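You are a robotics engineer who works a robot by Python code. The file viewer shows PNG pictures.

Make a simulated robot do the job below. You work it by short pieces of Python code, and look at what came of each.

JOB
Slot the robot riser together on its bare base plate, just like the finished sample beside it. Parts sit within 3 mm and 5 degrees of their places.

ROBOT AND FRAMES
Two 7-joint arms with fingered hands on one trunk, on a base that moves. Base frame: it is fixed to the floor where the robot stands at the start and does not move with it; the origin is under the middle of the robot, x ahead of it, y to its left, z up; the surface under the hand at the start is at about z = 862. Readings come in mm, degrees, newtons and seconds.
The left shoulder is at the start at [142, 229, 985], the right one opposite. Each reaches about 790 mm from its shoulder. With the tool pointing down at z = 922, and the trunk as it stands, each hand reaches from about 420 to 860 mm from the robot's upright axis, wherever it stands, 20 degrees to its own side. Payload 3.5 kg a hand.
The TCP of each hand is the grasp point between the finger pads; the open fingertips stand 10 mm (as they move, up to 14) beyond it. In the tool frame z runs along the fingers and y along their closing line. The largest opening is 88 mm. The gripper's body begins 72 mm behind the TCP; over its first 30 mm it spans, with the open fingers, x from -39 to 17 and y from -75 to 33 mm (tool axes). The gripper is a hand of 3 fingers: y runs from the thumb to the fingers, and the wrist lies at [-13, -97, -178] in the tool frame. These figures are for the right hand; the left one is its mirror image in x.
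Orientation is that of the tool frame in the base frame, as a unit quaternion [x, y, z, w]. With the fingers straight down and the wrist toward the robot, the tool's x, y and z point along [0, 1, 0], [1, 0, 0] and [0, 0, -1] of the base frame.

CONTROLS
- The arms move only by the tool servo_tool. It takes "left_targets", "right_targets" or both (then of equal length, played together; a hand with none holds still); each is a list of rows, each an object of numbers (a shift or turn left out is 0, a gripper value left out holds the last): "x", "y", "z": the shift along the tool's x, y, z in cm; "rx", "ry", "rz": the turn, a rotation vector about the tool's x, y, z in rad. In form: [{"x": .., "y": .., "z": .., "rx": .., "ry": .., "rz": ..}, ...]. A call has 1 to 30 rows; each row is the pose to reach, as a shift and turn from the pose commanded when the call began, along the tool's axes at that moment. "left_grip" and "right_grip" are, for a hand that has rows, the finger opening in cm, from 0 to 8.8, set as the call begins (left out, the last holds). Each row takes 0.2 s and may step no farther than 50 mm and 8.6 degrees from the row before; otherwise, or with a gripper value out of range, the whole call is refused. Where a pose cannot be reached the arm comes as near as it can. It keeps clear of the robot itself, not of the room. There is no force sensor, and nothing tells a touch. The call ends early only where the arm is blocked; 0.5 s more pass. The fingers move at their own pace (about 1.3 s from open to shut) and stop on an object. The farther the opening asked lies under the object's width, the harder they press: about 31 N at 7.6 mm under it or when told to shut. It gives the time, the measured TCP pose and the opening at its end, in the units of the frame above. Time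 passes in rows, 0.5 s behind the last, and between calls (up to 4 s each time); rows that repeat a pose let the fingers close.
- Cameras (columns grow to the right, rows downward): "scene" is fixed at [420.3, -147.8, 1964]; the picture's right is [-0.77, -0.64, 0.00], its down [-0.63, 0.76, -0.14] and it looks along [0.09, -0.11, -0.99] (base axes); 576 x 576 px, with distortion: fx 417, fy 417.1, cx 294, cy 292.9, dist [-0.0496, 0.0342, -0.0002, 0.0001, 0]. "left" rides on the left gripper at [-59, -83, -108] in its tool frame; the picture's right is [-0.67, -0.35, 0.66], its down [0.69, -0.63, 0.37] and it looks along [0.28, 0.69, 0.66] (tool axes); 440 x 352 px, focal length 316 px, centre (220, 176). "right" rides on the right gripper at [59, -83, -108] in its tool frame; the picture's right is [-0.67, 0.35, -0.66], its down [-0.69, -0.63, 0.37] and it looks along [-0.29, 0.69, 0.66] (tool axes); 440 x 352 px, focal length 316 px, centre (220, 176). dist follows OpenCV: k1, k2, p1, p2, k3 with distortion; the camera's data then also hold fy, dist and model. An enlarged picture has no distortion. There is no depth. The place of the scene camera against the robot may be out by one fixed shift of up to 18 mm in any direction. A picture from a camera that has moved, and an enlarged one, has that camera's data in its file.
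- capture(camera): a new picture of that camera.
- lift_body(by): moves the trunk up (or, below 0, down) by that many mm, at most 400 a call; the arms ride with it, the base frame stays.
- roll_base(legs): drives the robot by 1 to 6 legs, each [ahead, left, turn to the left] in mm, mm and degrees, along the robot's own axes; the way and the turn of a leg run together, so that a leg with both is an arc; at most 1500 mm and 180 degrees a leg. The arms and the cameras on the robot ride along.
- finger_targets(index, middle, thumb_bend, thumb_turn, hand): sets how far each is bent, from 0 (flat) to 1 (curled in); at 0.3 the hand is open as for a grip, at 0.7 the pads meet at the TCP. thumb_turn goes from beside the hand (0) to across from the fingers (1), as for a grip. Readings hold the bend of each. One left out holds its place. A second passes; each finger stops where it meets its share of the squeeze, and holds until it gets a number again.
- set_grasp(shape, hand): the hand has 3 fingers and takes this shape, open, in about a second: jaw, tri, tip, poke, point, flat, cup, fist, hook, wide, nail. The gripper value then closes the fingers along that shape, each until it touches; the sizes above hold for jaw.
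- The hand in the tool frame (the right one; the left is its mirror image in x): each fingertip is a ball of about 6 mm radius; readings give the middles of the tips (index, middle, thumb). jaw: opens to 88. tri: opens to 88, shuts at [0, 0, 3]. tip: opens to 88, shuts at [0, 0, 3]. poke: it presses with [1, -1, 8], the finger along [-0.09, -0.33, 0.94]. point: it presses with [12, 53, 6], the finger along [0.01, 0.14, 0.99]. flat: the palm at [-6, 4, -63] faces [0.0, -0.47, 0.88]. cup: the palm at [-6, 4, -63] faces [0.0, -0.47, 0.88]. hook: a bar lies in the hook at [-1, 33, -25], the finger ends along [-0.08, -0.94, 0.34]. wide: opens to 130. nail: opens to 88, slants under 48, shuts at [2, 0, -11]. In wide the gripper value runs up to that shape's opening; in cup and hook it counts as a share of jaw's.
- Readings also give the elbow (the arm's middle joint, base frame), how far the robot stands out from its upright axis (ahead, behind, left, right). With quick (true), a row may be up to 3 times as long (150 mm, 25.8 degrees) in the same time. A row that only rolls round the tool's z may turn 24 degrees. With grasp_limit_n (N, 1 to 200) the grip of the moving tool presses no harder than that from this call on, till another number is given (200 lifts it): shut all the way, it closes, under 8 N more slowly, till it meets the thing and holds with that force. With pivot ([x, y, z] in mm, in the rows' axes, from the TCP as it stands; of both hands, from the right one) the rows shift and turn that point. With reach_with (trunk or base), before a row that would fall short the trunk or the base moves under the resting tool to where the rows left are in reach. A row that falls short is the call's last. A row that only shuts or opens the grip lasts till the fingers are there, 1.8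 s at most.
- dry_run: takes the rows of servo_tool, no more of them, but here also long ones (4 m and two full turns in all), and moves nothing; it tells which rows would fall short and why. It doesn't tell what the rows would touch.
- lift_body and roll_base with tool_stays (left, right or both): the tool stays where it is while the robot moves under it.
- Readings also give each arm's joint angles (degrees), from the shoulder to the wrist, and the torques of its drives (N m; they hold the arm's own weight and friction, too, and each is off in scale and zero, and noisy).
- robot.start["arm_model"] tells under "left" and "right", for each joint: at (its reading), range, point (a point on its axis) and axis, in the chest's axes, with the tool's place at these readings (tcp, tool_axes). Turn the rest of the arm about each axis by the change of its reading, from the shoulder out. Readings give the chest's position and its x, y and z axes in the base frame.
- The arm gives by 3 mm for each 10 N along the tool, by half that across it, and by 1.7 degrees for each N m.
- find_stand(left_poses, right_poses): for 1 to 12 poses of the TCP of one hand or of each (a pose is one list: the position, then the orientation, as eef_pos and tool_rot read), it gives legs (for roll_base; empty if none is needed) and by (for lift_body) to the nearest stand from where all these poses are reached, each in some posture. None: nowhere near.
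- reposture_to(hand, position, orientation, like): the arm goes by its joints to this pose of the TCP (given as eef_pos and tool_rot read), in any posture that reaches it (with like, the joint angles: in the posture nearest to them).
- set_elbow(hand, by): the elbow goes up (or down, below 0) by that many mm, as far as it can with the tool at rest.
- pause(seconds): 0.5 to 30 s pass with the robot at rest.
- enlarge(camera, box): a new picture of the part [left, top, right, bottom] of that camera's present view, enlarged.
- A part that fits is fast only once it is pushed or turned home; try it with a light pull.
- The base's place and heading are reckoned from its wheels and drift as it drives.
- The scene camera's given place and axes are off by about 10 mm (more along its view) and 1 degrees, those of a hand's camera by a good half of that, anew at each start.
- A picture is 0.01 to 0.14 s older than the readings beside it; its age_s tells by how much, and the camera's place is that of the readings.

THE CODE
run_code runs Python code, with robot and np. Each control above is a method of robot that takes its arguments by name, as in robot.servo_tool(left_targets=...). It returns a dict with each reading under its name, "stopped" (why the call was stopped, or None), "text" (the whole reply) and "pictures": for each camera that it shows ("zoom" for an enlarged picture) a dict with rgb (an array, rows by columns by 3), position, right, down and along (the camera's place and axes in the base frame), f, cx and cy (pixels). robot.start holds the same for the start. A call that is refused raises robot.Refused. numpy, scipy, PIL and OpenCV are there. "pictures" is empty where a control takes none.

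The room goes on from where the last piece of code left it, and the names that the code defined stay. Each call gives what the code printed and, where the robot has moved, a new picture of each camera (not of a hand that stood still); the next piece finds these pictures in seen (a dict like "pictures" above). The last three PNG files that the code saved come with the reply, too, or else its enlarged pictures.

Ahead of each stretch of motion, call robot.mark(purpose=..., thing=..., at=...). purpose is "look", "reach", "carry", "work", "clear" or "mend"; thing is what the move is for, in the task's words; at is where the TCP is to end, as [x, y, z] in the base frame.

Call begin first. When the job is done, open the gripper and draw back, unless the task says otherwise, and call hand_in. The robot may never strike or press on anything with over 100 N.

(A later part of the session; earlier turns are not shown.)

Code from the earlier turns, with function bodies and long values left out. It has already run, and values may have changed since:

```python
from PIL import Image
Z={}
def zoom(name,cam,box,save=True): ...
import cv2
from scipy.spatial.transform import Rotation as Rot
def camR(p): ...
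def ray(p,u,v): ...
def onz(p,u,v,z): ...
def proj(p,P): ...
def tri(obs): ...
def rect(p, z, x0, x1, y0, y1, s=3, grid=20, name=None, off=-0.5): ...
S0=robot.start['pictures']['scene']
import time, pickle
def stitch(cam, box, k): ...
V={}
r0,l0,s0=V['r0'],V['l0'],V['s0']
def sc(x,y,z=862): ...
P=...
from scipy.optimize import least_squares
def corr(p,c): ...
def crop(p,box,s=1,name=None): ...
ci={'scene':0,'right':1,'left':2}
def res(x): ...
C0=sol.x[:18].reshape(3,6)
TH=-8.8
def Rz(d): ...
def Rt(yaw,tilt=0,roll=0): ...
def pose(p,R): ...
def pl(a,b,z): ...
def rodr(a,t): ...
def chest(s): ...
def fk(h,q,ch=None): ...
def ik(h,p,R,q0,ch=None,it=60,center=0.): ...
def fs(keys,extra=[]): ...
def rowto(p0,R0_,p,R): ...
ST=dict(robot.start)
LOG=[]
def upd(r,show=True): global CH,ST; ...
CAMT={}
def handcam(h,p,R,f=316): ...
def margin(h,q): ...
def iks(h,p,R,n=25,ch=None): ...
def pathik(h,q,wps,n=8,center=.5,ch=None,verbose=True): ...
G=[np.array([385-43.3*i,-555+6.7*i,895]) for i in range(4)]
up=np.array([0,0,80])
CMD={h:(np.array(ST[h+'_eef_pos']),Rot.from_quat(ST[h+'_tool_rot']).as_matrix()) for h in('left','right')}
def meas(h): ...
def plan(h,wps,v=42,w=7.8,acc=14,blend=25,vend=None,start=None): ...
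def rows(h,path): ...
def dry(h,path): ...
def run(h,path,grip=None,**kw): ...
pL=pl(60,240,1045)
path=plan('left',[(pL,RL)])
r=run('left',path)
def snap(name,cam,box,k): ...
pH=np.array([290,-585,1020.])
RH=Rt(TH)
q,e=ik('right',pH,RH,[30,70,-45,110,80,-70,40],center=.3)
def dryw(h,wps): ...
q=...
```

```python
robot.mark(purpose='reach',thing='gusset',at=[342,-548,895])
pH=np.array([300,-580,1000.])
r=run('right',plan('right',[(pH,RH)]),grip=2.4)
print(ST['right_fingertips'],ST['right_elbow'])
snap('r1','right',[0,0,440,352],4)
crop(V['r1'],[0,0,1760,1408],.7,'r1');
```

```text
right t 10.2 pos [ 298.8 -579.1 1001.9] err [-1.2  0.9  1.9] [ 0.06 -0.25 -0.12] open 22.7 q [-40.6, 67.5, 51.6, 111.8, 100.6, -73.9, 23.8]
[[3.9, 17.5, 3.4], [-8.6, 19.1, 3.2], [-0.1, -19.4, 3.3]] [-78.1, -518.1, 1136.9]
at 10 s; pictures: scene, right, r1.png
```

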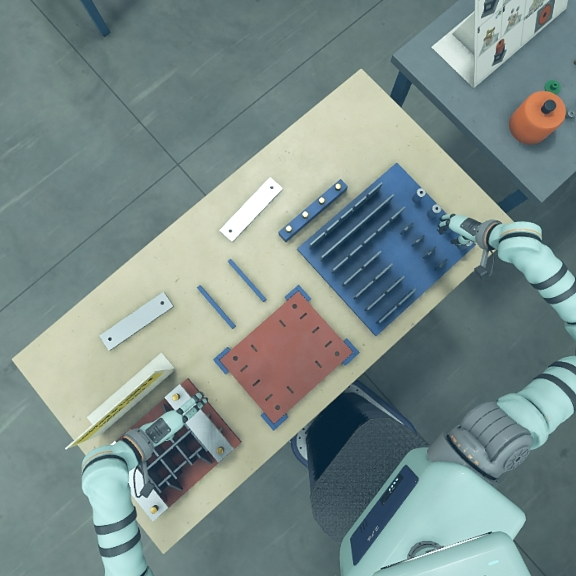

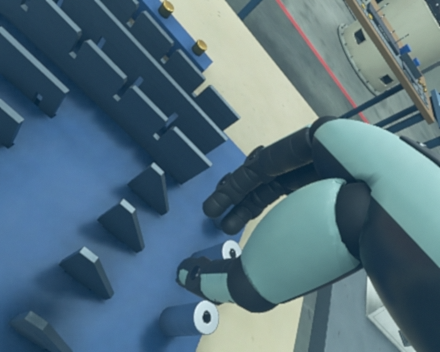

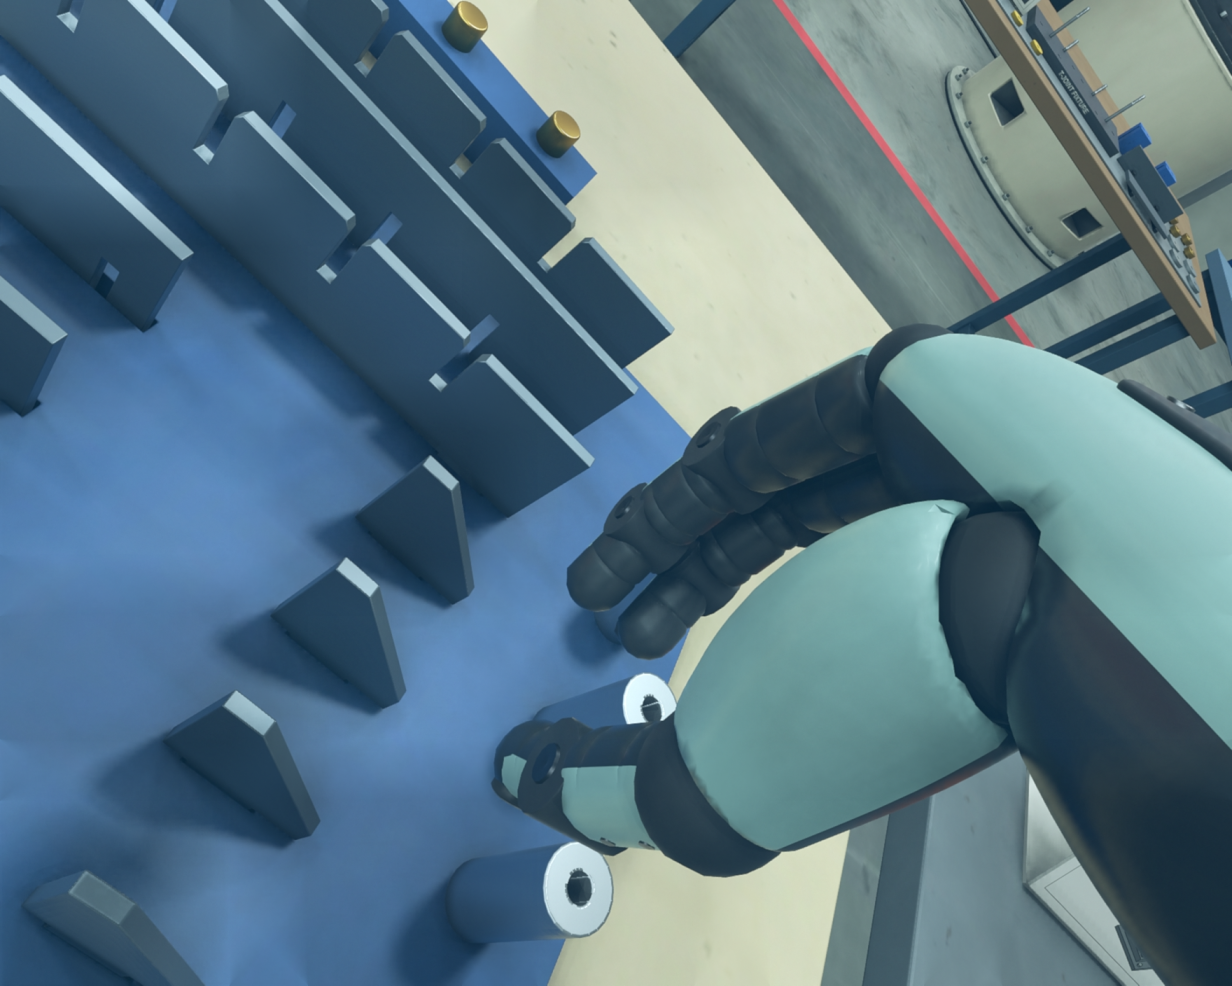

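```python
snap('s3','scene',[296,160,480,340],6)
l1,r1,s2=V['l1'],V['r1'],V['s2']
L_=lambda u,v:(l1,u/.8+350,v/.8);R_=lambda u,v:(r1,u/.7,v/.7)
def S_(u,v):
    o,d=ray(S0,u,v);return (s2,*proj(s2,o+1000*d)[0])
zb=Z['z_base']
P['holeRF'].append(L_(172,517));P['plate RF'].append(L_(124,519));P['gslotFL'].append(L_(297,688))
P['holeRN']=[(zb,438,300),L_(428,267)]
P['holeLF']=[(l0,797,1207),L_(328,812),S_(235.5,358.3)]
P['gslotFR']=[(zb,243,190),L_(221,555)];P['gslotNR']=[(zb,371,338),L_(466,325)];P['gslotNL']=[(zb,271,428),L_(611,418)]
P['slotRF']=[(zb,317,164),L_(220,469),(r0,57,253)];P['slotRM']=[(zb,362,214),L_(293,398)];P['slotRN']=[(zb,406,265),L_(372,323)]
P['slotLF']=[(l0,864,1329),L_(407,749)];P['plate LF']=[(l0,660,1176),L_(312,939)]
P['rack NL']=[(Z['z_rack'],260,548),L_(381,162)]
P['L1 top right']=[(Z['z_r1'],549,168),R_(592,460)];P['L2 top right']=[(Z['z_r1'],489,104),R_(635,389)];P['L3 top right']=[(Z['z_r1'],429,42),R_(672,328)]
P['C1 top right'].append(R_(189,255));P['C2 top right']=[(Z['z_r2'],373,173),R_(63,336),(r0,630,1068)]
P['pin3'].append(R_(470,19));P['pin4']=[(Z['z_r1'],197,61),R_(565,127)]
P['post2']=[(Z['z_r3'],310,202),R_(650,705)];P['post3']=[(Z['z_r3'],403,299),R_(578,888)]
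P['G1']=[(Z['z_r3'],118,332),R_(427,458)];P['G2']=[(Z['z_r3'],188,402),R_(342,561)];P['G3']=[(Z['z_r3'],255,473),R_(229,695)]
names=list(P);X0=np.array([tri([(corr(p,C0[ci[p['cam']]]),u,v) for p,u,v in P[k]])[0] for k in names])
grp=[[k for k in names if k[0]=='L' and 'top' in k],[k for k in names if k[0]=='C' and 'top' in k],[k for k in names if k.startswith(('hole','plate','gslot','slot'))],[k for k in names if k.startswith('strip')],['pin2','pin3','pin4'],['post1','post2','post3'],['G1','G2','G3'],['rack FL','rack NL']]
sol=least_squares(res,np.r_[C0.ravel(),X0.ravel()],loss='soft_l1')
C0=sol.x[:18].reshape(3,6);print(C0,sol.cost);XP=dict(zip(names,sol.x[18:].reshape(-1,3)))
PC=(XP['holeRN']+XP['holeLF'])[:2]/2;d=XP['holeRF']-XP['holeRN'];TH=np.degrees(np.arctan2(d[1],d[0]));print(PC,TH)
for k in names: print(k,XP[k],Rz(-TH)[:2,:2]@(XP[k][:2]-PC),[round(float(np.linalg.norm(proj(corr(p,C0[ci[p['cam']]]),XP[k])[0]-[u,v])*np.linalg.norm(XP[k]-p['position'])/p['f']),1) for p,u,v in P[k]])
```

```text
[[ -2.61  -0.8  -12.13  -1.01  -0.17   0.5 ]
 [  0.15  -0.69  -2.39  -0.4   -0.73   0.51]
 [  1.64  -3.16   8.41   0.64  -0.09  -0.5 ]] 19.768179032812714
[ 422.14 -105.62] -9.416832534414452
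L3 top left [ 555.26 -371.65  908.24] [ 174.85 -240.67] [0.2, 0.4]
L2 top left [ 510.39 -364.27  908.31] [ 129.37 -240.73] [0.2, 0.3]
L1 top left [ 466.18 -357.08  908.27] [  84.59 -240.87] [0.1, 0.1]
C1 top left [ 421.85 -348.18  896.19] [  39.39 -239.34] [0.3, 0.3]
C1 top right [ 400.67 -477.39  896.14] [  39.64 -370.28] [0.3, 0.3, 0.2]
C3 top left [ 333.31 -333.55  896.18] [ -50.34 -239.39] [0.6, 0.4]
C3 top right [ 312.13 -462.79  896.16] [ -50.09 -370.36] [0.1, 0.1]
C3 pocket near left [ 330.9  -331.66  858.13] [ -53.03 -237.92] [0.4, 0.3]
holeRF [ 488.37 -223.14  856.42] [  84.56 -105.1 ] [0.3, 0.2, 0.1]
plate RF [ 507.34 -262.21  856.29] [ 109.67 -140.54] [0.4, 0.5, 0.9]
rack FL [ 582.31 -349.95  858.07] [ 197.98 -214.84] [0.8, 0.7]
pin2 [ 620.82 -431.7   887.89] [ 249.36 -289.18] [0.2, 0.4]
pin3 [ 611.   -490.84  887.82] [ 249.34 -349.13] [0.4, 0.3, 0.4]
post1 [ 414.52 -670.87  907.1 ] [  84.96 -558.88] [0.0, 0.1]
stripR h1 [ 758.98 -273.22  854.22] [ 359.72 -110.23] [0.1, 0.3, 0.3]
stripR h2 [ 749.85 -442.32  854.2 ] [ 378.38 -278.55] [0.3, 0.3]
stripL h1 [820.79 160.64 854.15] [349.71 327.89] [0.4, 0.5]
stripL h2 [774.03  -3.17 854.19] [330.39 158.64] [0.3, 0.4]
gslotFL [501.72 -67.89 856.46] [72.34 50.24] [0.4, 0.4, 0.6]
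stripR FL [ 784.01 -255.19  854.05] [381.47 -88.35] [0.6, 0.5, 0.5]
stripR NL [ 734.52 -252.42  854.18] [332.19 -93.71] [0.6, 0.2, 0.5]
holeRN [ 320.93 -195.37  856.39] [ -85.17 -105.1 ] [0.3, 0.2]
holeLF [523.36 -15.87 856.41] [ 85.17 105.1 ] [0.3, 0.1, 0.2]
gslotFR [ 485.25 -167.38  856.36] [ 72.37 -50.6 ] [0.2, 0.2]
gslotNR [ 342.33 -142.41  856.42] [-72.71 -49.36] [0.2, 0.2]
gslotNL [358.46 -44.68 856.36] [-72.8  49.7] [0.5, 0.4]
slotRF [ 454.07 -217.44  856.44] [  49.79 -105.09] [0.4, 0.4, 0.4]
slotRM [ 404.77 -209.7   856.41] [  -0.1  -105.52] [0.1, 0.1]
slotRN [ 355.44 -200.56  856.37] [ -50.27 -104.57] [0.3, 0.3]
slotLF [488.82 -10.08 856.38] [ 50.15 105.16] [0.0, 0.0]
plate LF [553.71  14.53 856.33] [110.14 140.06] [0.4, 0.4]
rack NL [ 268.18 -298.79  858.06] [-120.28 -215.76] [0.7, 0.5]
L1 top right [ 423.75 -610.49  908.28] [  84.19 -497.8 ] [0.4, 0.5]
L2 top right [ 467.85 -617.93  908.25] [ 128.92 -497.93] [0.2, 0.2]
L3 top right [ 512.04 -624.86  908.31] [ 173.65 -497.53] [0.2, 0.3]
C2 top right [ 356.65 -470.11  896.17] [  -4.97 -370.3 ] [0.2, 0.4, 0.4]
pin4 [ 601.45 -549.91  887.8 ] [ 249.59 -408.97] [0.2, 0.2]
post2 [ 355.77 -661.02  907.12] [  25.39 -558.78] [0.7, 0.7]
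post3 [ 295.95 -651.59  907.06] [ -35.16 -559.27] [0.3, 0.3]
G1 [ 386.25 -561.14  903.26] [  39.12 -455.25] [0.3, 0.4]
G2 [ 342.36 -554.59  903.24] [  -5.25 -455.97] [0.4, 0.4]
G3 [ 298.7  -547.03  903.18] [ -49.56 -455.66] [1.3, 0.9]
at 10 s; pictures: 155_zoom.png, 156_zoom.png, 157_zoom.png
```

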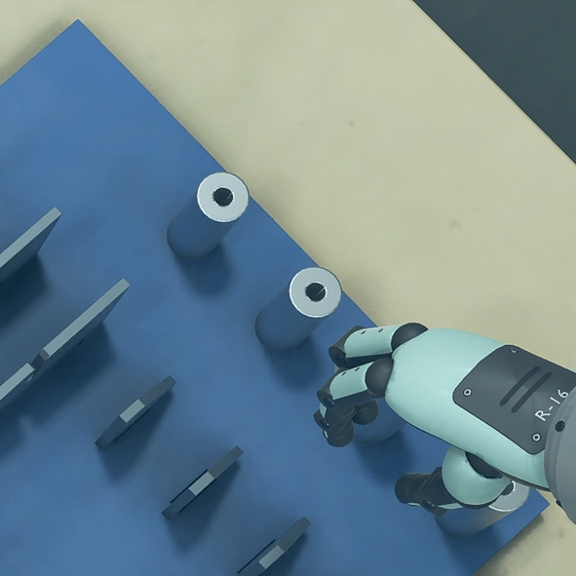

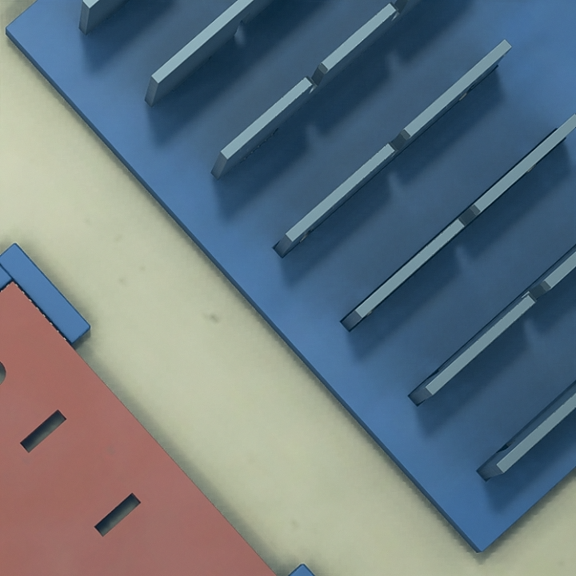

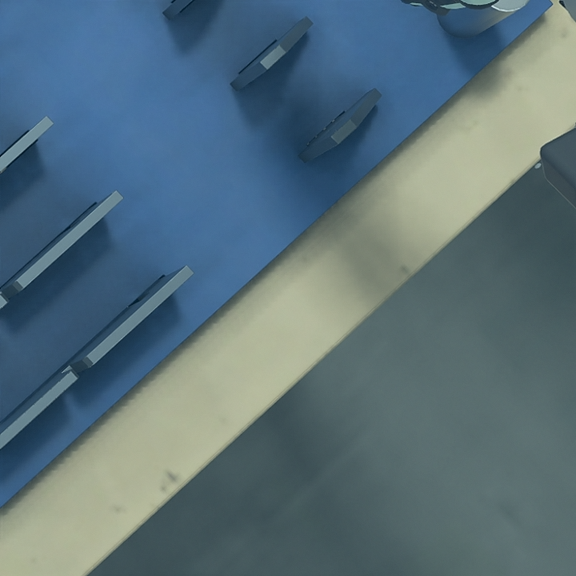

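```python
lib=r'''
import scipy.sparse as sp
from scipy.ndimage import gaussian_filter1d
PR={};PRI={};OBJ={};DEP={}
def par(n,v,s,m=None): PR[n]=float(v);PRI[n]=(float(v if m is None else m),s)
class Rec(dict):
    def __getitem__(s,k): s.used.add(k);return PR[k]
def prism(prof,t):
    n=len(prof);pr=np.array(prof,float);Vx=np.r_[np.c_[np.full(n,-t/2),pr],np.c_[np.full(n,t/2),pr]]
    E=[(i,(i+1)%n) for i in range(n)]+[(n+i,n+(i+1)%n) for i in range(n)]+[(i,n+i) for i in range(n)]
    F=[list(range(n)),list(range(n,2*n))]+[[i,(i+1)%n,n+(i+1)%n,n+i] for i in range(n)]
    return Vx,E,F,[]
def join(*ms):
    Vx=[];E=[];F=[];S=[];o=0
    for v,e,f,s in ms:
        Vx.append(v);E+=[(a+o,b+o) for a,b in e];F+=[[i+o for i in x] for x in f];S+=[[i+o for i in x] for x in s];o+=len(v)
    return np.concatenate(Vx),E,F,S
def loop(pts):
    n=len(pts);return np.array(pts,float),[(i,(i+1)%n) for i in range(n)],[],[]
AN=np.arange(36)*2*np.pi/36
def circ(x,y,z,r): return np.c_[x+r*np.cos(AN),y+r*np.sin(AN),np.full(36,z)]
def cyl(r,z0,z1,rim=(1,1)):
    n=36;Vx=np.r_[circ(0,0,z0,r),circ(0,0,z1,r)]
    E=[(i,(i+1)%n) for i in range(n)]*rim[0]+[(n+i,n+(i+1)%n) for i in range(n)]*rim[1]
    F=[list(range(n)),list(range(n,2*n))]+[[i,(i+3)%n,n+(i+3)%n,n+i] for i in range(0,n,3)]
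    return Vx,E,F,[list(range(2*n))]
def box(ha,hb,z0,z1): return prism([(-hb,z0),(hb,z0),(hb,z1),(-hb,z1)],2*ha)
def rc(a,b,ha,hb,z=0): return loop([(a-ha,b-hb,z),(a+ha,b-hb,z),(a+ha,b+hb,z),(a-ha,b+hb,z)])
def notch(y,z,zd,P,d):
    w=P['sw']/2;c=P['ch'];s=np.sign(zd-z)
    return [(y+d*dy,zz) for dy,zz in[(-w-c,z),(-w,z+s*P['chz']),(-w,zd),(w,zd),(w,z+s*P['chz']),(w+c,z)]]
def tab(y,P):
    w=P['tw']/2;d=P['td'];c=P['tc'];return [(y-w,0),(y-w,-d+c),(y-w+c,-d),(y+w-c,-d),(y+w,-d+c),(y+w,0)]
def shape(kind,P):
    if kind in('outer','mid'):
        L=P['Lh'];H=P['H'];s=P['pitch'];ys=[-1.5*s,-.5*s,.5*s,1.5*s];pr=[(-L,0)]+tab(-P['hb'],P)
        if kind=='mid':
            for y in ys: pr+=notch(y,0,P['sdm'],P,1)
        pr+=tab(P['hb'],P)+[(L,0),(L,H)]
        if kind=='outer':
            for y in ys[::-1]: pr+=notch(y,H,P['sdo'],P,-1)
        return prism(pr+[(-L,H)],P['t'])
    if kind=='cross':
        L=P['Ch'];H=P['H'];s=P['pitch']
        return prism([(-L,0)]+notch(-s,0,P['sdcb'],P,1)+notch(s,0,P['sdcb'],P,1)+[(L,0),(L,H)]+notch(0,H,P['sdct'],P,-1)+[(-L,H)],P['t'])
    if kind=='gusset':  # origin over the tab's middle, upright side toward +Y
        return prism([(-P['g2'],0)]+tab(0,P)+[(P['g1'],0),(P['g1'],P['gH']),(P['g1']-P['gf'],P['gH']),(-P['g2'],P['ge'])],P['t'])
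    if kind=='plate':
        m=[box(P['pa'],P['pb'],-P['pt'],0)];w=P['psw']/2;l=P['psl']/2
        for sb in(-1,1):
            for a in(-1,0,1): m.append(rc(a*P['pitch'],sb*P['hb'],w,l))
            for sa in(-1,1): m+=[rc(sa*P['ga'],sb*P['pitch'],l,w),loop(circ(sa*P['ha'],sb*P['hb'],0,P['phr']))]
        return join(*m)
    if kind=='rack': return box(P['ra'],P['rb'],-P['rt'],0)
    if kind=='block': return box(P['ba'],P['bb'],-P['bt'],0)
    if kind=='post': return join(cyl(P['por'],0,P['poH']),loop(circ(0,0,P['poH'],P['pohr'])),cyl(P['pgr'],-P['pgl'],0))
    if kind=='pin': return join(cyl(P['pir'],0,P['piH']),cyl(P['psr'],-P['psl2'],0))
    if kind=='strip': return join(box(P['sa'],P['sb'],0,P['st']),loop(circ(0,P['ha'],P['st'],P['shr'])),loop(circ(0,-P['ha'],P['st'],P['shr'])))
def deps(kind):
    if kind not in DEP:
        r=Rec();r.used=set();shape(kind,r);DEP[kind]=sorted(r.used)
    return DEP[kind]
PN=['x','y','z','yaw','rx','ry']
def addobj(n,kind,p,yaw,rx=0,ry=0,sig=(5,5,5,3,.05,.05)):
    OBJ[n]=kind
    for k,v,s in zip(PN,list(p)+[yaw,rx,ry],sig): par(n+'.'+k,v,s)
def opose(n):
    return np.array([PR[n+'.'+k] for k in 'xyz']),Rot.from_euler('ZXY',[PR[n+'.'+k] for k in PN[3:]],degrees=True).as_matrix()
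def vpars(v):
    return [f"{v['cam']}.{i}" for i in range(6)]+([f"{v['key']}.{i}" for i in range(6)] if v['cam']!='scene' else [])
def regview(v):
    if v['cam']!='scene' and v['key']+'.0' not in PR:
        for i in range(6): par(f"{v['key']}.{i}",0,VS[i])
VS=[.4,.4,.4,.12,.12,.12]
def vcam(v,own=True):
    if '_R' not in v: v['_R']=camR(v)
    c=np.array([PR[k] for k in vpars(v)]);R=v['_R'];t=v['position']+R@c[:3];R=R@Rot.from_rotvec(np.radians(c[3:6])).as_matrix()
    if len(c)>6 and own:
        tcp=np.array(v['st'][v['cam']+'_eef_pos']);D=Rot.from_rotvec(np.radians(c[9:12])).as_matrix();t=tcp+c[6:9]+D@(t-tcp);R=D@R
    return t,R
def cv_(v):
    q=dict(v);t,R=vcam(v);q['position']=t;q['right'],q['down'],q['along']=R.T;return q
def vproj(v,X,c=None):
    t,R=c or vcam(v);x=(X-t)@R;return x[:,:2]/x[:,2:]*v['f']+[v['cx'],v['cy']],x[:,2]
def inpoly(pts,poly):
    a=poly;b=np.roll(poly,-1,0);x=pts[:,:1];y=pts[:,1:]
    c=((a[:,1]>y)!=(b[:,1]>y))&(x<(b[:,0]-a[:,0])*(y-a[:,1])/(b[:,1]-a[:,1]+1e-12)+a[:,0]);return c.sum(1)%2==1
def capsules(v):
    s=v['st'];out=[]
    for h in('left','right'):
        p=np.array(s[h+'_eef_pos']);R=Rot.from_quat(s[h+'_tool_rot']).as_matrix();m=np.array([1 if h=='right' else -1,1,1]);T=lambda x:p+R@(np.array(x)*m)
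        f=np.array(s[h+'_fingertips'])*m
        for i in(0,1):
            k=f[i]*[1,.75,1]+[0,20,-30];out+=[(T(f[i]),T(k),9),(T(k),T([f[i][0]*1.2,18,-66]),10)]
        k=f[2]*[1,.7,1]+[0,-17,-26];out+=[(T(f[2]),T(k),9),(T(k),T([0,-27,-68]),13),(T([-2,5,-75]),T([-8,-45,-125]),25)]
        if h!=v['cam']:
            pts=fk(h,s[h+'_joint angles'],chest(s))[2]
            out+=[(T([-8,-50,-130]),T([-13,-97,-178]),42),(T([-13,-97,-178]),pts[5],50),(pts[5],pts[3],50),(pts[3],pts[1],60),(T([10,-70,-130]),T([62,-92,-118]),24)]
    return out
def segdist(o,X,a,b):
    d=X-o;L=np.linalg.norm(d,axis=1);d=d/L[:,None];best=np.full(len(X),1e9)
    for t in np.linspace(0,1,max(3,int(np.linalg.norm(b-a)/6))):
        c=a+(b-a)*t-o;s=np.clip(d@c,0,L);best=np.minimum(best,np.linalg.norm(d*s[:,None]-c,axis=1))
    return best
def samples(v,objs=None,step=2.5):
    cam=vcam(v);H,W=v['rgb'].shape[:2];faces=[];out={}
    for n in v['objs']:
        Vl,E,F,S=shape(OBJ[n],PR);p,R=opose(n);Vw=Vl@R.T+p;uv,z=vproj(v,Vw,cam)
        for f in F:
            P_=Vw[f];nn=np.cross(P_-P_[0],np.roll(P_,-1,0)-P_[0]).sum(0)
            if np.linalg.norm(nn)<1e-6: continue
            nn/=np.linalg.norm(nn)
            if z[f].min()<5:
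                zz=z[f];Q=[]
                for i in range(len(f)):
                    j=(i+1)%len(f)
                    if zz[i]>=5: Q.append(P_[i])
                    if (zz[i]>=5)!=(zz[j]>=5): Q.append(P_[i]+(P_[j]-P_[i])*(5-zz[i])/(zz[j]-zz[i]))
                if len(Q)>2: faces.append((vproj(v,np.array(Q),cam)[0],nn,P_[0]))
            else: faces.append((uv[f],nn,P_[0]))
        if objs is not None and n not in objs: continue
        E=list(E)
        for s in S:
            c=Vw[s[:36]].mean(0);d=Vw[s[:36]]-c;dot=np.einsum('ij,ij->i',d,Vw[s[:36]]-cam[0])
            for i in range(36):
                j=(i+1)%36
                if dot[i]*dot[j]<0: k=i if abs(dot[i])<abs(dot[j]) else j;E.append((s[k],s[36+k]))
        I=[]
        for a,b in E:
            L=np.linalg.norm(Vl[a]-Vl[b])
            if L<.3: continue
            if L<3.2: I+=[(a,b,.5,.45 if len(S) or OBJ[n] in('plate','strip') else .2)];continue
            k=max(1,int((L-2)/(step*(1 if L<60 else 2))));I+=[(a,b,(1+(L-2)*(i+.5)/k)/L,1) for i in range(k)]
        I=np.array(I);out[n]=(I,Vw)
    caps=capsules(v) if v.get('st') else [];res={}
    for n,(I,Vw) in out.items():
        a,b=I[:,0].astype(int),I[:,1].astype(int);X=Vw[a]+(Vw[b]-Vw[a])*I[:,2:3];uv,z=vproj(v,X,cam)
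        ok=(z>20)&(uv[:,0]>6)&(uv[:,0]<W-6)&(uv[:,1]>6)&(uv[:,1]<H-6)
        if not ok.any(): continue
        I,a,b,X,uv,z=I[ok],a[ok],b[ok],X[ok],uv[ok],z[ok];ok=np.ones(len(X),bool);d=X-cam[0];L=np.linalg.norm(d,axis=1);lo,hi=uv.min(0),uv.max(0)
        for poly,nn,p0 in faces:
            mn,mx=poly.min(0),poly.max(0)
            if (mn>hi).any() or (mx<lo).any(): continue
            c=np.where(ok&(uv>mn).all(1)&(uv<mx).all(1))[0]
            if len(c)==0: continue
            den=d[c]@nn;s=((p0-cam[0])@nn)/np.where(abs(den)<1e-9,1e-9,den)
            c=c[((1-s)*L[c]>.6)&(abs((X[c]-p0)@nn)>.12)]
            if len(c): ok[c[inpoly(uv[c],poly)]]=False
        for p0,p1,r in caps:
            if ok.any(): ok[ok]=segdist(cam[0],X[ok],p0,p1)>r
        if not ok.any(): continue
        I,a,b,X,uv,z=I[ok],a[ok],b[ok],X[ok],uv[ok],z[ok]
        T=Vw[b]-Vw[a];T/=np.linalg.norm(T,axis=1)[:,None];t2=vproj(v,X+.1*T,cam)[0]-uv;fs=np.linalg.norm(t2,axis=1)/(.1*v['f']/z);t2/=np.linalg.norm(t2,axis=1)[:,None]+1e-12
        res[n]=dict(a=a,b=b,t=I[:,2],w=I[:,3]*np.clip(fs,0,1),uv=uv,z=z,tan=t2,n=np.c_[-t2[:,1],t2[:,0]])
    return res
def assoc(v,rng_mm,objs=None,thr=2.0):
    if '_im' not in v: v['_im']=cv2.GaussianBlur(v['rgb'],(0,0),.6)
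    S=samples(v,objs);B={}
    if not S: return B
    alluv=np.concatenate([s['uv'] for s in S.values()])
    for n,s in S.items():
        k=v['f']/s['z'];rp=np.maximum(rng_mm*k,2.);m=int(min(np.ceil(rp.max())+5,80));o=np.arange(-m,m+.1,.5)
        tl=np.clip(.8*k,1,4)*np.clip(s['w'],.3,1)
        prof=0
        for u in(-1,-.5,0,.5,1):
            Q=(s['uv'][:,None]+s['n'][:,None]*o[None,:,None]+(u*tl)[:,None,None]*s['tan'][:,None]-.5).astype(np.float32)
            prof=prof+cv2.remap(v['_im'],Q[...,0],Q[...,1],cv2.INTER_LINEAR,borderMode=cv2.BORDER_REPLICATE).astype(np.float32)/5
        g=np.linalg.norm(gaussian_filter1d(prof,1.6,axis=1,order=1),axis=2)*2
        pk=np.zeros_like(g,bool);pk[:,1:-1]=(g[:,1:-1]>=g[:,:-2])&(g[:,1:-1]>g[:,2:])&(g[:,1:-1]>thr)
        sc=np.where(pk&(abs(o)[None]<=rp[:,None]),np.sqrt(g)*np.exp(-1.5*(o[None]/rp[:,None])**2),0);j=sc.argmax(1);i=np.arange(len(j));ok=sc[i,j]>0;j=np.clip(j,1,len(o)-2)
        y0,y1,y2=g[i,j-1],g[i,j],g[i,j+1];d=o[j]+.25*(y0-y2)/np.minimum(y0-2*y1+y2,-1e-6)
        b={k_:x[ok] for k_,x in s.items()};b['m']=(s['uv']+s['n']*d[:,None])[ok];b['g']=y1[ok];b['nall']=len(ok)
        b['sig']=np.sqrt((.8/k[ok])**2+.08**2)/np.sqrt(np.clip(b['w'],.02,1)*np.clip(b['g']/8,.15,1))
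        if ok.sum(): B[n]=b
    return B
def bres(v,n,b,cam=None,Vl=None,ps=None):
    if Vl is None: Vl=shape(OBJ[n],PR)[0]
    p,R=ps or opose(n);X=(Vl[b['a']]+(Vl[b['b']]-Vl[b['a']])*b['t'][:,None])@R.T+p
    uv,z=vproj(v,X,cam);return ((uv-b['m'])*b['n']).sum(1)*b['z']/v['f']
EXTRA=[]
def solve(blocks,free,c=.3,iters=3,extra=()):
    idx={k:i for i,k in enumerate(free)};N=len(free)
    def num(fn,k,e=1e-3):
        PR[k]+=e;x=fn();PR[k]-=e;return x
    for it in range(iters):
        A=np.zeros((N,N));g=np.zeros(N);SV={}
        for kind in set(OBJ[n] for v,n,b in blocks):
            SV[kind]=(shape(kind,PR)[0],{k:num(lambda:shape(kind,PR)[0],k) for k in deps(kind) if k in idx})
        VC={};OP={}
        for v,n,b in blocks:
            if id(v) not in VC: VC[id(v)]=(vcam(v),{k:num(lambda:vcam(v),k) for k in vpars(v) if k in idx})
            if n not in OP: OP[n]=(opose(n),{n+'.'+k:num(lambda:opose(n),n+'.'+k) for k in PN if n+'.'+k in idx})
            cam,dc=VC[id(v)];Vl,dv=SV[OBJ[n]];ps,dp=OP[n];r=bres(v,n,b,cam,Vl,ps);J=[];K=[]
            for k,x in dc.items(): J.append(bres(v,n,b,x,Vl,ps));K.append(idx[k])
            for k,x in dv.items(): J.append(bres(v,n,b,cam,x,ps));K.append(idx[k])
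            for k,x in dp.items(): J.append(bres(v,n,b,cam,Vl,x));K.append(idx[k])
            b['r']=r
            if not K: continue
            J=(np.array(J)-r).T/1e-3;w=1/(b['sig']*2)**2/(1+(r/np.maximum(c,b['sig']*.7))**2)**2
            A[np.ix_(K,K)]+=J.T@(J*w[:,None]);g[K]+=J.T@(w*r)
        for fn,ks in extra:
            ks=[k for k in ks if k in idx]
            if not ks: continue
            r=np.atleast_1d(fn());J=(np.array([np.atleast_1d(num(fn,k)) for k in ks])-r).T/1e-3;K=[idx[k] for k in ks];A[np.ix_(K,K)]+=J.T@J;g[K]+=J.T@r
        for k,i in idx.items():
            m,s=PRI[k];A[i,i]+=1/s**2;g[i]+=(PR[k]-m)/s**2
        dx=np.linalg.solve(A,-g)
        for k,i in idx.items(): PR[k]+=dx[i]
    return dict(zip(free,np.sqrt(np.diag(np.linalg.inv(A)))))
def fit(views,free,sched=(2,1,.6),objs=None,extra=()):
    for rg in sched:
        blocks=[(v,n,b) for v in views for n,b in assoc(v,rg,objs).items()]
        sd=solve(blocks,free,c=max(.25,rg*.5),extra=extra)
    global BL;BL=blocks;return sd
def report(only=None):
    d={}
    for v,n,b in BL:
        if only is None or n in only: d.setdefault(v['name'],[]).append(f"{n}:{len(b['r'])}/{b['nall']}:{np.median(abs(b['r'])):.2f}")
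    for k,x in d.items(): print(k,' '.join(x))
def overlay(v,box=None,s=1,name=None,objs=None,gamma=.75):
    H,W=v['rgb'].shape[:2];l,t,r,b=[int(x) for x in(box if box is not None else (0,0,W,H))];l=max(l,0);t=max(t,0)
    im=np.ascontiguousarray((255*(crop(v,(l,t,r,b),s)/255.)**gamma).astype(np.uint8))
    for n,x in samples(v,objs,step=2).items():
        for u in (x['uv']-[l,t])*s-.5: cv2.circle(im,(int(round(u[0]*16)),int(round(u[1]*16))),12,(255,255,0),-1,cv2.LINE_AA,4)
    if name: Image.fromarray(im).save(name+'.png')
    return im
def op(n): return [n+'.'+k for k in PN]
def show(n,sd=None): print(n,np.array([PR[k] for k in op(n)]),'' if sd is None else np.array([sd.get(k,0) for k in op(n)]))
'''
exec(lib)
for k,v,s in[('Lh',128.5,3),('H',50,3),('pitch',50,.05),('hb',105,.05),('ha',85,.1),('sw',7,1),('ch',1.5,1),('chz',2.5,1.5),('sdm',25,3),('sdo',25,3),('sdcb',25,3),('sdct',25,3),('t',6,1),('tw',22,2),('td',9,2),('tc',1,1),('Ch',65.5,3),
 ('g1',19,.01),('g2',19,3),('gH',45,3),('gf',12,3),('ge',10,4),('pa',110,1),('pb',140,1),('pt',10,2),('psw',7,1),('psl',23,2),('ga',72.5,1),('phr',6,1),('ra',159,5),('rb',185,10),('rt',12,3),('ba',15,3),('bb',115,8),('bt',25,5),
 ('por',11,1),('poH',50,3),('pohr',4.3,1),('pgr',5.5,1),('pgl',9,2),('pir',7.5,1),('piH',16,3),('psr',4,1),('psl2',20,5),('sa',25,2),('sb',105,2),('st',8,2),('shr',4.3,1)]: par(k,v,s)
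for c in ci:
    for i in range(6): par(f'{c}.{i}',C0[ci[c]][i],([15,15,18,1,1,1] if c=='scene' else [5,5,6,.6,.6,.6])[i],0)
addobj('plate','plate',pl(0,0,856.4),TH)
addobj('rack','rack',pl(39,-400,858.1),TH,sig=(8,12,5,3,.05,.05))
addobj('block','block',pl(249.4,-319,872),TH,sig=(8,12,5,3,.05,.05))
fr=(5,5,5,3,1,.05)
for i,(n,k) in enumerate([('L1','outer'),('L2','mid'),('L3','outer')]): addobj(n,k,pl(84.4+44.9*i,-369.3,858.2),TH,sig=(5,5,5,3,.05,1))
for i in range(4):
    addobj(f'C{i+1}','cross',pl(39.5-44.9*i,-304.9,846.2),TH,sig=(5,5,5,3,.05,1))
    addobj(f'G{i+1}','gusset',pl(39.4-44.8*i,-455.5-19,858.2),TH,sig=(5,5,5,3,.05,1))
    addobj(f'P{i+1}','post',pl(85-60*i,-559,858.1),TH,sig=(5,5,5,.01,.05,.05))
    addobj(f'N{i+1}','pin',pl(249.4,-229.3-60*i,872),TH,sig=(5,5,5,.01,.05,.05))
for n in 'RL':
    a,b=XP[f'strip{n} h1'],XP[f'strip{n} h2'];d=a-b;addobj('S'+n,'strip',(a+b)/2-[0,0,8],np.degrees(np.arctan2(d[1],d[0]))-90)
ALL0=list(OBJ)
V['s0']['st']=V['r0']['st'];V['s1']['st']=LOG[0]
for k,v in V.items(): v['name']=k;v['objs']=list(ALL0);regview(v)
t=time.time();overlay(V['r1'],[0,0,1100,1408],.75,'o1');overlay(V['s3'],None,.9,'o2');print(time.time()-t)
```

```text
3.6463119983673096
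at 10 s; pictures: o1.png, o2.png
```

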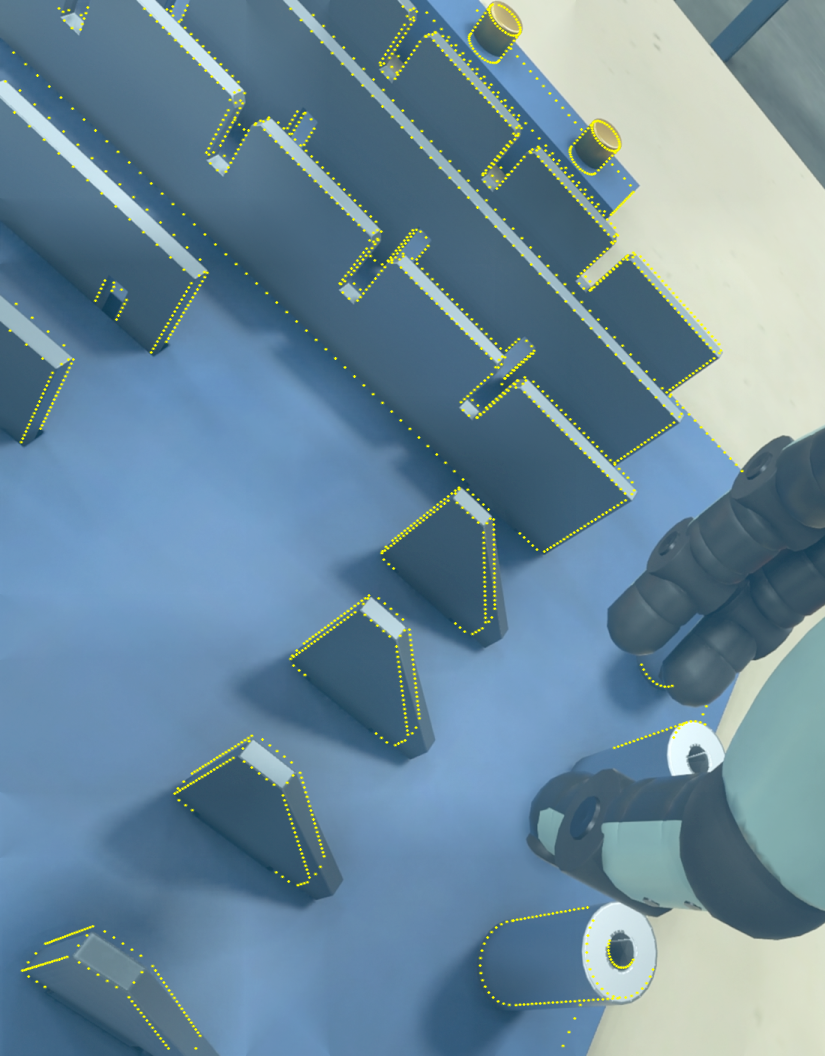

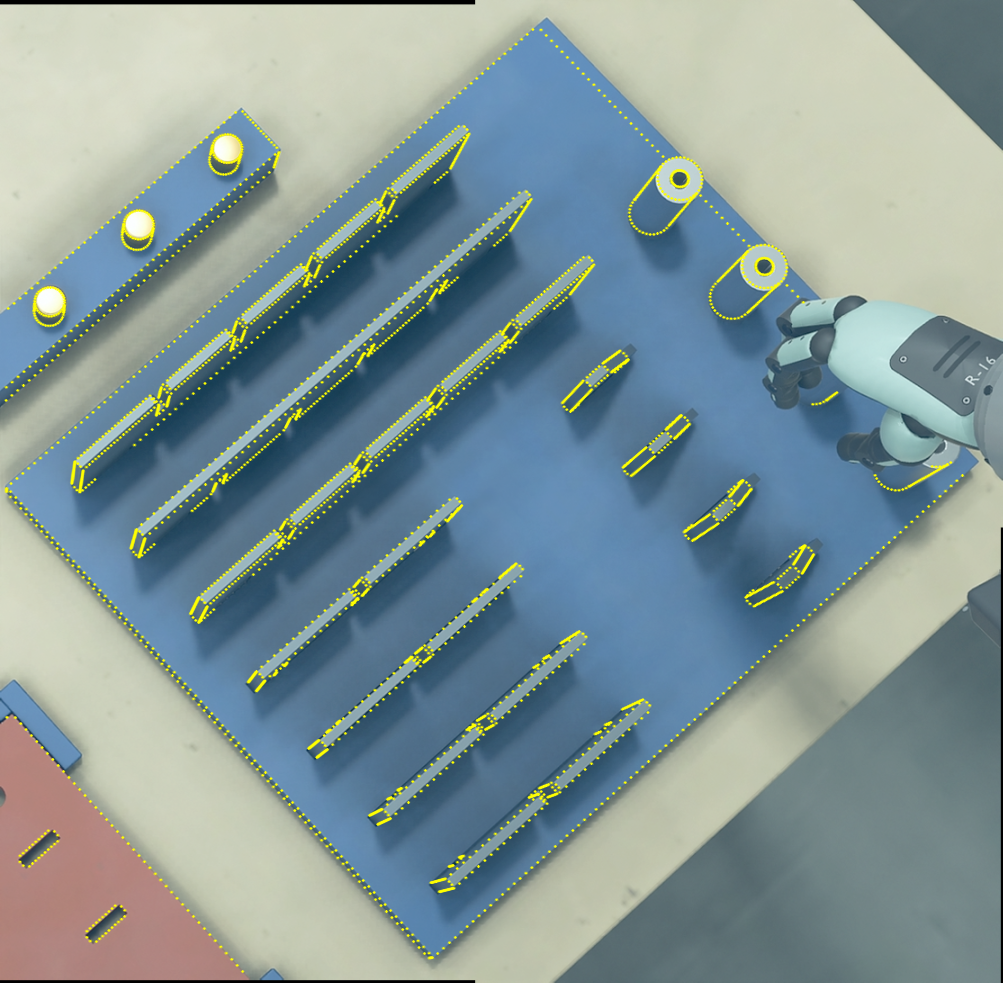

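```python
for k,v in(('g2',24),('rb',190),('t',5.5),('ge',10)): PR[k]=v;PRI[k]=(v,PRI[k][1])
p=pl(39,-405,0);par('rack.x',p[0],8);par('rack.y',p[1],8)
VIEWS=[V[k] for k in('s0','s2','s3','r0','r1','l0','l1')]
def tipcircle(v,i,u0,v0,r0_,a0,a1):
    im=cv2.GaussianBlur(v['rgb'],(0,0),1).astype(np.float32);pts=[]
    for a in np.radians(np.linspace(a0,a1,25)):
        rr=np.arange(r0_*.65,r0_*1.35,.5);Q=(np.array([u0,v0])+rr[:,None]*[np.cos(a),np.sin(a)]-.5).astype(np.float32)
        pr=cv2.remap(im,Q[None,:,0],Q[None,:,1],cv2.INTER_LINEAR)[0];g=np.linalg.norm(gaussian_filter1d(pr,2,axis=0,order=1),axis=1);pts.append(Q[g.argmax()]+.5)
    pts=np.array(pts);s=least_squares(lambda x:np.linalg.norm(pts-x[:2],axis=1)-x[2],[u0,v0,r0_],loss='soft_l1');return s.x,pts
TIPS=[]
for vn,i,u,w,r,a0,a1 in[('r0',0,933,677,36,80,235),('r0',1,1000,740,39,70,220),('r1',0,855,828,45,50,215),('r1',1,928,898,46,50,215),('l0',0,143,708,37,-45,100),('l0',1,76,776,39,-30,110)]:
    v=V[vn];x,pts=tipcircle(v,i,u,w,r,a0,a1);h=v['cam'];s=v['st']
    R=camR(v)@CAMT[h][1].T;X=np.array(s[h+'_eef_pos'])+R@np.array(s[h+'_fingertips'][i]);uv,z=vproj(v,X[None],vcam(v,False))
    print(vn,i,x,uv,z,'r mm',x[2]*z/v['f'],'off mm',(x[:2]-uv[0])*z/v['f']);TIPS.append((v,X,x[:2]))
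def tipres():
    r=[]
    for v,X,m in TIPS:
        uv,z=vproj(v,X[None],vcam(v,False));r+=list((uv[0]-m)*z/v['f']/.8)
    return np.array(r)
CAMP=[f'{c}.{i}' for c in ci for i in range(6)]
EX=[(tipres,CAMP)]
t=time.time();sd=fit(VIEWS,list(PR),(3,2,1.2,.7),extra=EX);print(time.time()-t)
def summary(sd):
    for c in [k[:-2] for k in PR if k.endswith('.0') and k in sd]: print(c,np.array([PR[f'{c}.{i}'] for i in range(6)]),np.array([sd[f'{c}.{i}'] for i in range(6)]))
    print({k:(round(float(PR[k]),2),round(float(sd[k]),2)) for k in PR if '.' not in k and k in sd})
def inplate(n):
    p,R=opose(n);p0,R0=opose('plate');return np.r_[R0.T@(p-p0),Rot.from_matrix(R0.T@R).as_euler('ZXY',degrees=True)]
summary(sd);show('plate',sd)
for n in ALL0: print(n,inplate(n))
report();print(tipres()*.8)
overlay(V['r1'],[0,0,1100,1408],.75,'o1');
```

```text
r0 0 [936.45 671.54  40.69] [[958.76 653.6 ]] [182.18] r mm [5.86] off mm [-3.21  2.59]
r0 1 [994.53 741.1   36.72] [[1025.21  718.5 ]] [187.22] r mm [5.44] off mm [-4.54  3.35]
r1 0 [853.1  828.7   44.05] [[883.38 819.73]] [161.98] r mm [5.65] off mm [-3.88  1.15]
r1 1 [925.57 898.07  44.25] [[953.08 872.47]] [166.48] r mm [5.83] off mm [-3.62  3.37]
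l0 0 [137.87 705.43  41.9 ] [[120.63 685.05]] [171.65] r mm [5.69] off mm [2.34 2.77]
l0 1 [ 73.95 774.99  41.88] [[ 56.46 750.93]] [176.66] r mm [5.85] off mm [2.44 3.36]
25.096352100372314
scene [ -3.66  13.77 -16.28  -0.21  -0.17   0.37] [1.02 1.09 0.77 0.06 0.05 0.07]
right [ 3.13 -3.79 -4.54 -0.53 -0.61  0.37] [0.48 0.46 0.79 0.1  0.1  0.1 ]
left [-0.47 -5.17  7.07  0.57 -0.14 -0.59] [0.55 0.51 0.59 0.11 0.1  0.1 ]
right@0 [-0.43  0.28 -0.01  0.07  0.04 -0.  ] [0.29 0.28 0.3  0.09 0.09 0.09]
left@0 [-0.36  0.05  0.36 -0.04  0.02  0.01] [0.36 0.38 0.34 0.09 0.09 0.08]
left@7.7 [ 0.32 -0.19 -0.59 -0.02 -0.02  0.04] [0.38 0.37 0.33 0.09 0.09 0.09]
right@10.2 [ 0.27 -0.06 -0.24 -0.04  0.01 -0.02] [0.32 0.29 0.29 0.09 0.09 0.09]
{'Lh': (129.86, 0.09), 'H': (49.95, 0.19), 'pitch': (50.01, 0.03), 'hb': (105.0, 0.04), 'ha': (85.03, 0.06), 'sw': (5.94, 0.05), 'ch': (1.89, 0.07), 'chz': (3.17, 0.26), 'sdm': (25.71, 0.32), 'sdo': (24.28, 0.2), 'sdcb': (25.83, 0.4), 'sdct': (24.42, 0.44), 't': (4.78, 0.02), 'tw': (22.0, 2.0), 'td': (9.0, 2.0), 'tc': (1.0, 1.0), 'Ch': (65.86, 0.07), 'g1': (19.0, 0.01), 'g2': (25.85, 0.21), 'gH': (45.25, 0.4), 'gf': (11.64, 0.14), 'ge': (10.13, 0.46), 'pa': (110.01, 0.07), 'pb': (139.99, 0.08), 'pt': (9.71, 0.15), 'psw': (5.93, 0.06), 'psl': (22.87, 0.17), 'ga': (72.49, 0.13), 'phr': (6.43, 0.05), 'ra': (159.98, 0.1), 'rb': (190.03, 0.14), 'rt': (11.5, 0.15), 'ba': (14.97, 0.05), 'bb': (114.96, 0.11), 'bt': (29.8, 0.26), 'por': (11.85, 0.05), 'poH': (49.79, 0.29), 'pohr': (4.44, 0.08), 'pgr': (5.5, 1.0), 'pgl': (9.0, 2.0), 'pir': (7.47, 0.07), 'piH': (19.1, 1.95), 'psr': (4.0, 1.0), 'psl2': (20.0, 5.0), 'sa': (24.72, 0.05), 'sb': (104.77, 0.1), 'st': (8.52, 0.19), 'shr': (4.95, 0.08)}
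plate [ 422.82 -105.66  859.57   -9.35    0.      0.01] [0.38 0.39 0.54 0.07 0.03 0.04]
plate [ 0.  0.  0. -0.  0.  0.]
rack [  40.15 -405.13    1.68    0.01    0.02    0.  ]
block [ 250.03 -320.05   19.9     0.05    0.01   -0.01]
L1 [  85.23 -370.04    2.04    0.01    0.     -0.22]
L2 [ 130.17 -370.07    1.96    0.01   -0.     -0.1 ]
L3 [ 175.21 -370.05    1.92    0.02    0.01   -0.16]
C1 [  40.02 -305.07   -9.96    0.01   -0.      0.01]
G1 [  40.1  -475.12    1.93   -0.1    -0.     -0.15]
P1 [  85.12 -560.29    1.23   -0.06   -0.     -0.01]
N1 [ 249.42 -229.88   14.97   -0.06   -0.     -0.01]
C2 [  -5.04 -305.08   -9.96    0.03   -0.      0.04]
G2 [  -4.94 -475.11    1.91   -0.01   -0.01   -0.06]
P2 [  25.07 -560.09    1.66   -0.06   -0.     -0.01]
N2 [ 249.93 -289.69   14.54   -0.06   -0.     -0.01]
C3 [ -50.03 -305.09  -10.02    0.     -0.      0.04]
G3 [ -49.92 -475.11    1.84    0.08   -0.     -0.09]
P3 [ -34.96 -560.27    1.5    -0.06   -0.     -0.01]
N3 [ 249.99 -349.7    14.44   -0.06   -0.     -0.01]
C4 [ -95.06 -305.07  -10.09    0.01   -0.      0.06]
G4 [ -94.9  -475.11    1.84   -0.1    -0.     -0.14]
P4 [ -95.06 -560.36    1.15   -0.06   -0.     -0.01]
N4 [ 249.67 -409.82   14.75   -0.06   -0.     -0.01]
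SR [ 370.27 -195.29  -11.06    6.48   -0.02   -0.02]
SL [339.95 243.13 -11.37  -6.34  -0.01  -0.02]
s0 plate:323/323:0.06 rack:313/313:0.06 block:201/201:0.06 L1:396/400:0.11 L2:286/301:0.09 L3:382/402:0.12 C1:137/147:0.21 G1:79/90:0.09 P1:130/130:0.09 N1:46/46:0.25 C2:99/101:0.05 G2:79/80:0.04 P2:127/128:0.09 N2:45/46:0.30 C3:132/147:0.13 G3:88/90:0.11 P3:125/128:0.09 N3:46/46:0.25 C4:140/147:0.09 G4:43/43:0.13 P4:124/129:0.10 N4:45/46:0.17 SR:226/255:0.11 SL:239/255:0.04
s2 plate:520/520:0.07 rack:101/101:0.07 L1:31/32:0.14 C1:60/61:0.18 C2:85/87:0.04 C3:54/61:0.11 C4:39/46:0.11
s3 plate:74/74:0.08 rack:312/312:0.06 block:128/128:0.07 L1:396/400:0.13 L2:288/301:0.12 L3:388/402:0.08 C1:138/147:0.18 G1:82/90:0.10 P1:126/130:0.09 C2:101/101:0.04 G2:79/80:0.05 P2:125/128:0.09 N2:46/46:0.28 C3:134/147:0.12 G3:86/90:0.11 P3:10/10:0.10 N3:46/46:0.28 C4:137/147:0.08 G4:85/90:0.14 P4:37/38:0.08 N4:46/46:0.16
r0 plate:116/122:0.05 rack:66/66:0.01 block:78/78:0.04 L1:281/327:0.08 L2:178/209:0.08 L3:182/215:0.12 C1:132/137:0.04 N1:46/46:0.14 C2:130/137:0.05 N2:46/46:0.15 C3:130/133:0.05 N3:22/22:0.16 C4:97/97:0.06 SR:235/235:0.21
r1 rack:14/15:0.01 block:50/50:0.02 L1:289/296:0.08 L2:153/156:0.09 L3:216/217:0.11 C1:65/66:0.07 G1:88/90:0.05 C2:35/36:0.07 G2:87/90:0.02 P2:32/32:0.04 G3:84/90:0.03 P3:55/58:0.08 N3:34/38:0.23 G4:71/72:0.05 N4:46/46:0.15
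l0 plate:112/112:0.03 SR:100/118:0.08 SL:252/255:0.12
l1 plate:502/510:0.04 rack:223/223:0.05 block:15/15:0.20 L1:353/359:0.16 L2:292/299:0.10 L3:327/336:0.10 C1:131/135:0.23 G1:68/71:0.10 P1:97/98:0.23 C2:135/135:0.25 G2:66/66:0.09 P2:127/128:0.28 C3:133/135:0.21 G3:63/67:0.13 P3:124/128:0.23 C4:135/135:0.16 G4:71/71:0.13 P4:101/102:0.19 SR:102/220:0.33
[-0.18  0.18  1.01 -0.69  0.62  1.36  0.21 -0.98 -0.02 -0.92 -0.07 -1.61]
at 10 s; pictures: o1.png
```

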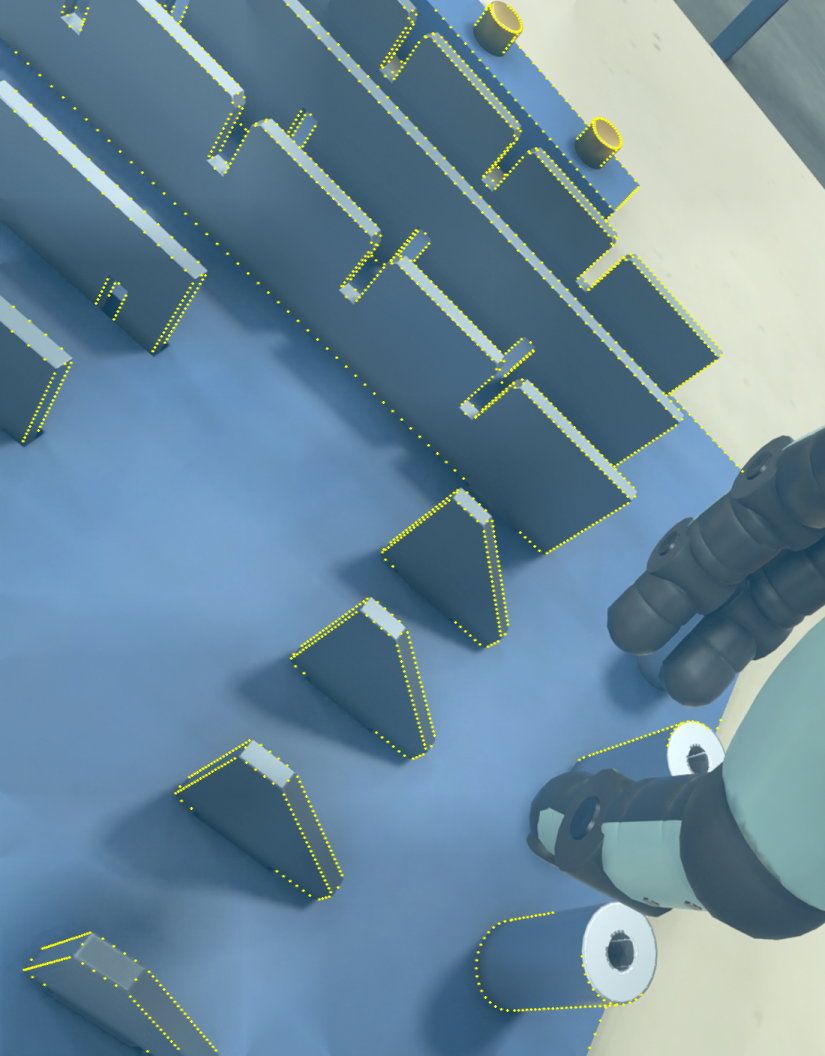

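```python
def frame():
    global PC,TH,ZP
    p,R=opose('plate');PC=p[:2].copy();ZP=p[2];TH=PR['plate.yaw']
frame()
def ol(n,x,y,z):
    p,R=opose(n);return p+R@np.array([x,y,z],float)
def toolR(h,v): return camR(v)@CAMT[h][1].T
def err(h): return meas(h)[0]-CMD[h][0]
def tiny(): Image.new('RGB',(8,8)).save('none.png')
g=ol('G2',.5,8,31);e=err('right');print(g,e)
robot.mark(purpose='reach',thing='gusset',at=g.tolist())
R=Rt(TH)
r=run('right',plan('right',[(g-e+[0,0,45],R),(g-e,R,16)]))
print(Rz(-TH)@(meas('right')[0]-g),ST['right_elbow'],ST['right_joint torques'])
v=snap('r2','right',[60,110,280,286],4);v['name']='r2';v['objs']=list(ALL0);regview(v)
overlay(v,None,1,'o1');
```

```text
[ 342.5  -565.83  892.43] [-1.2  0.9  1.9]
right t 12.0 pos [ 343.7 -565.4  891.8] err [0.   1.33 1.27] [ 0.06 -0.25  0.02] open 22.7 q [-25.7, 64.6, 25.8, 105.2, 82.0, -61.2, 23.3]
[ 1.12  0.62 -0.63] [-42.1, -514.5, 1087.7] [1.23, 7.27, 4.14, 1.2, -0.03, 0.5, 0.06]
at 12 s; pictures: scene, right, o1.png
```

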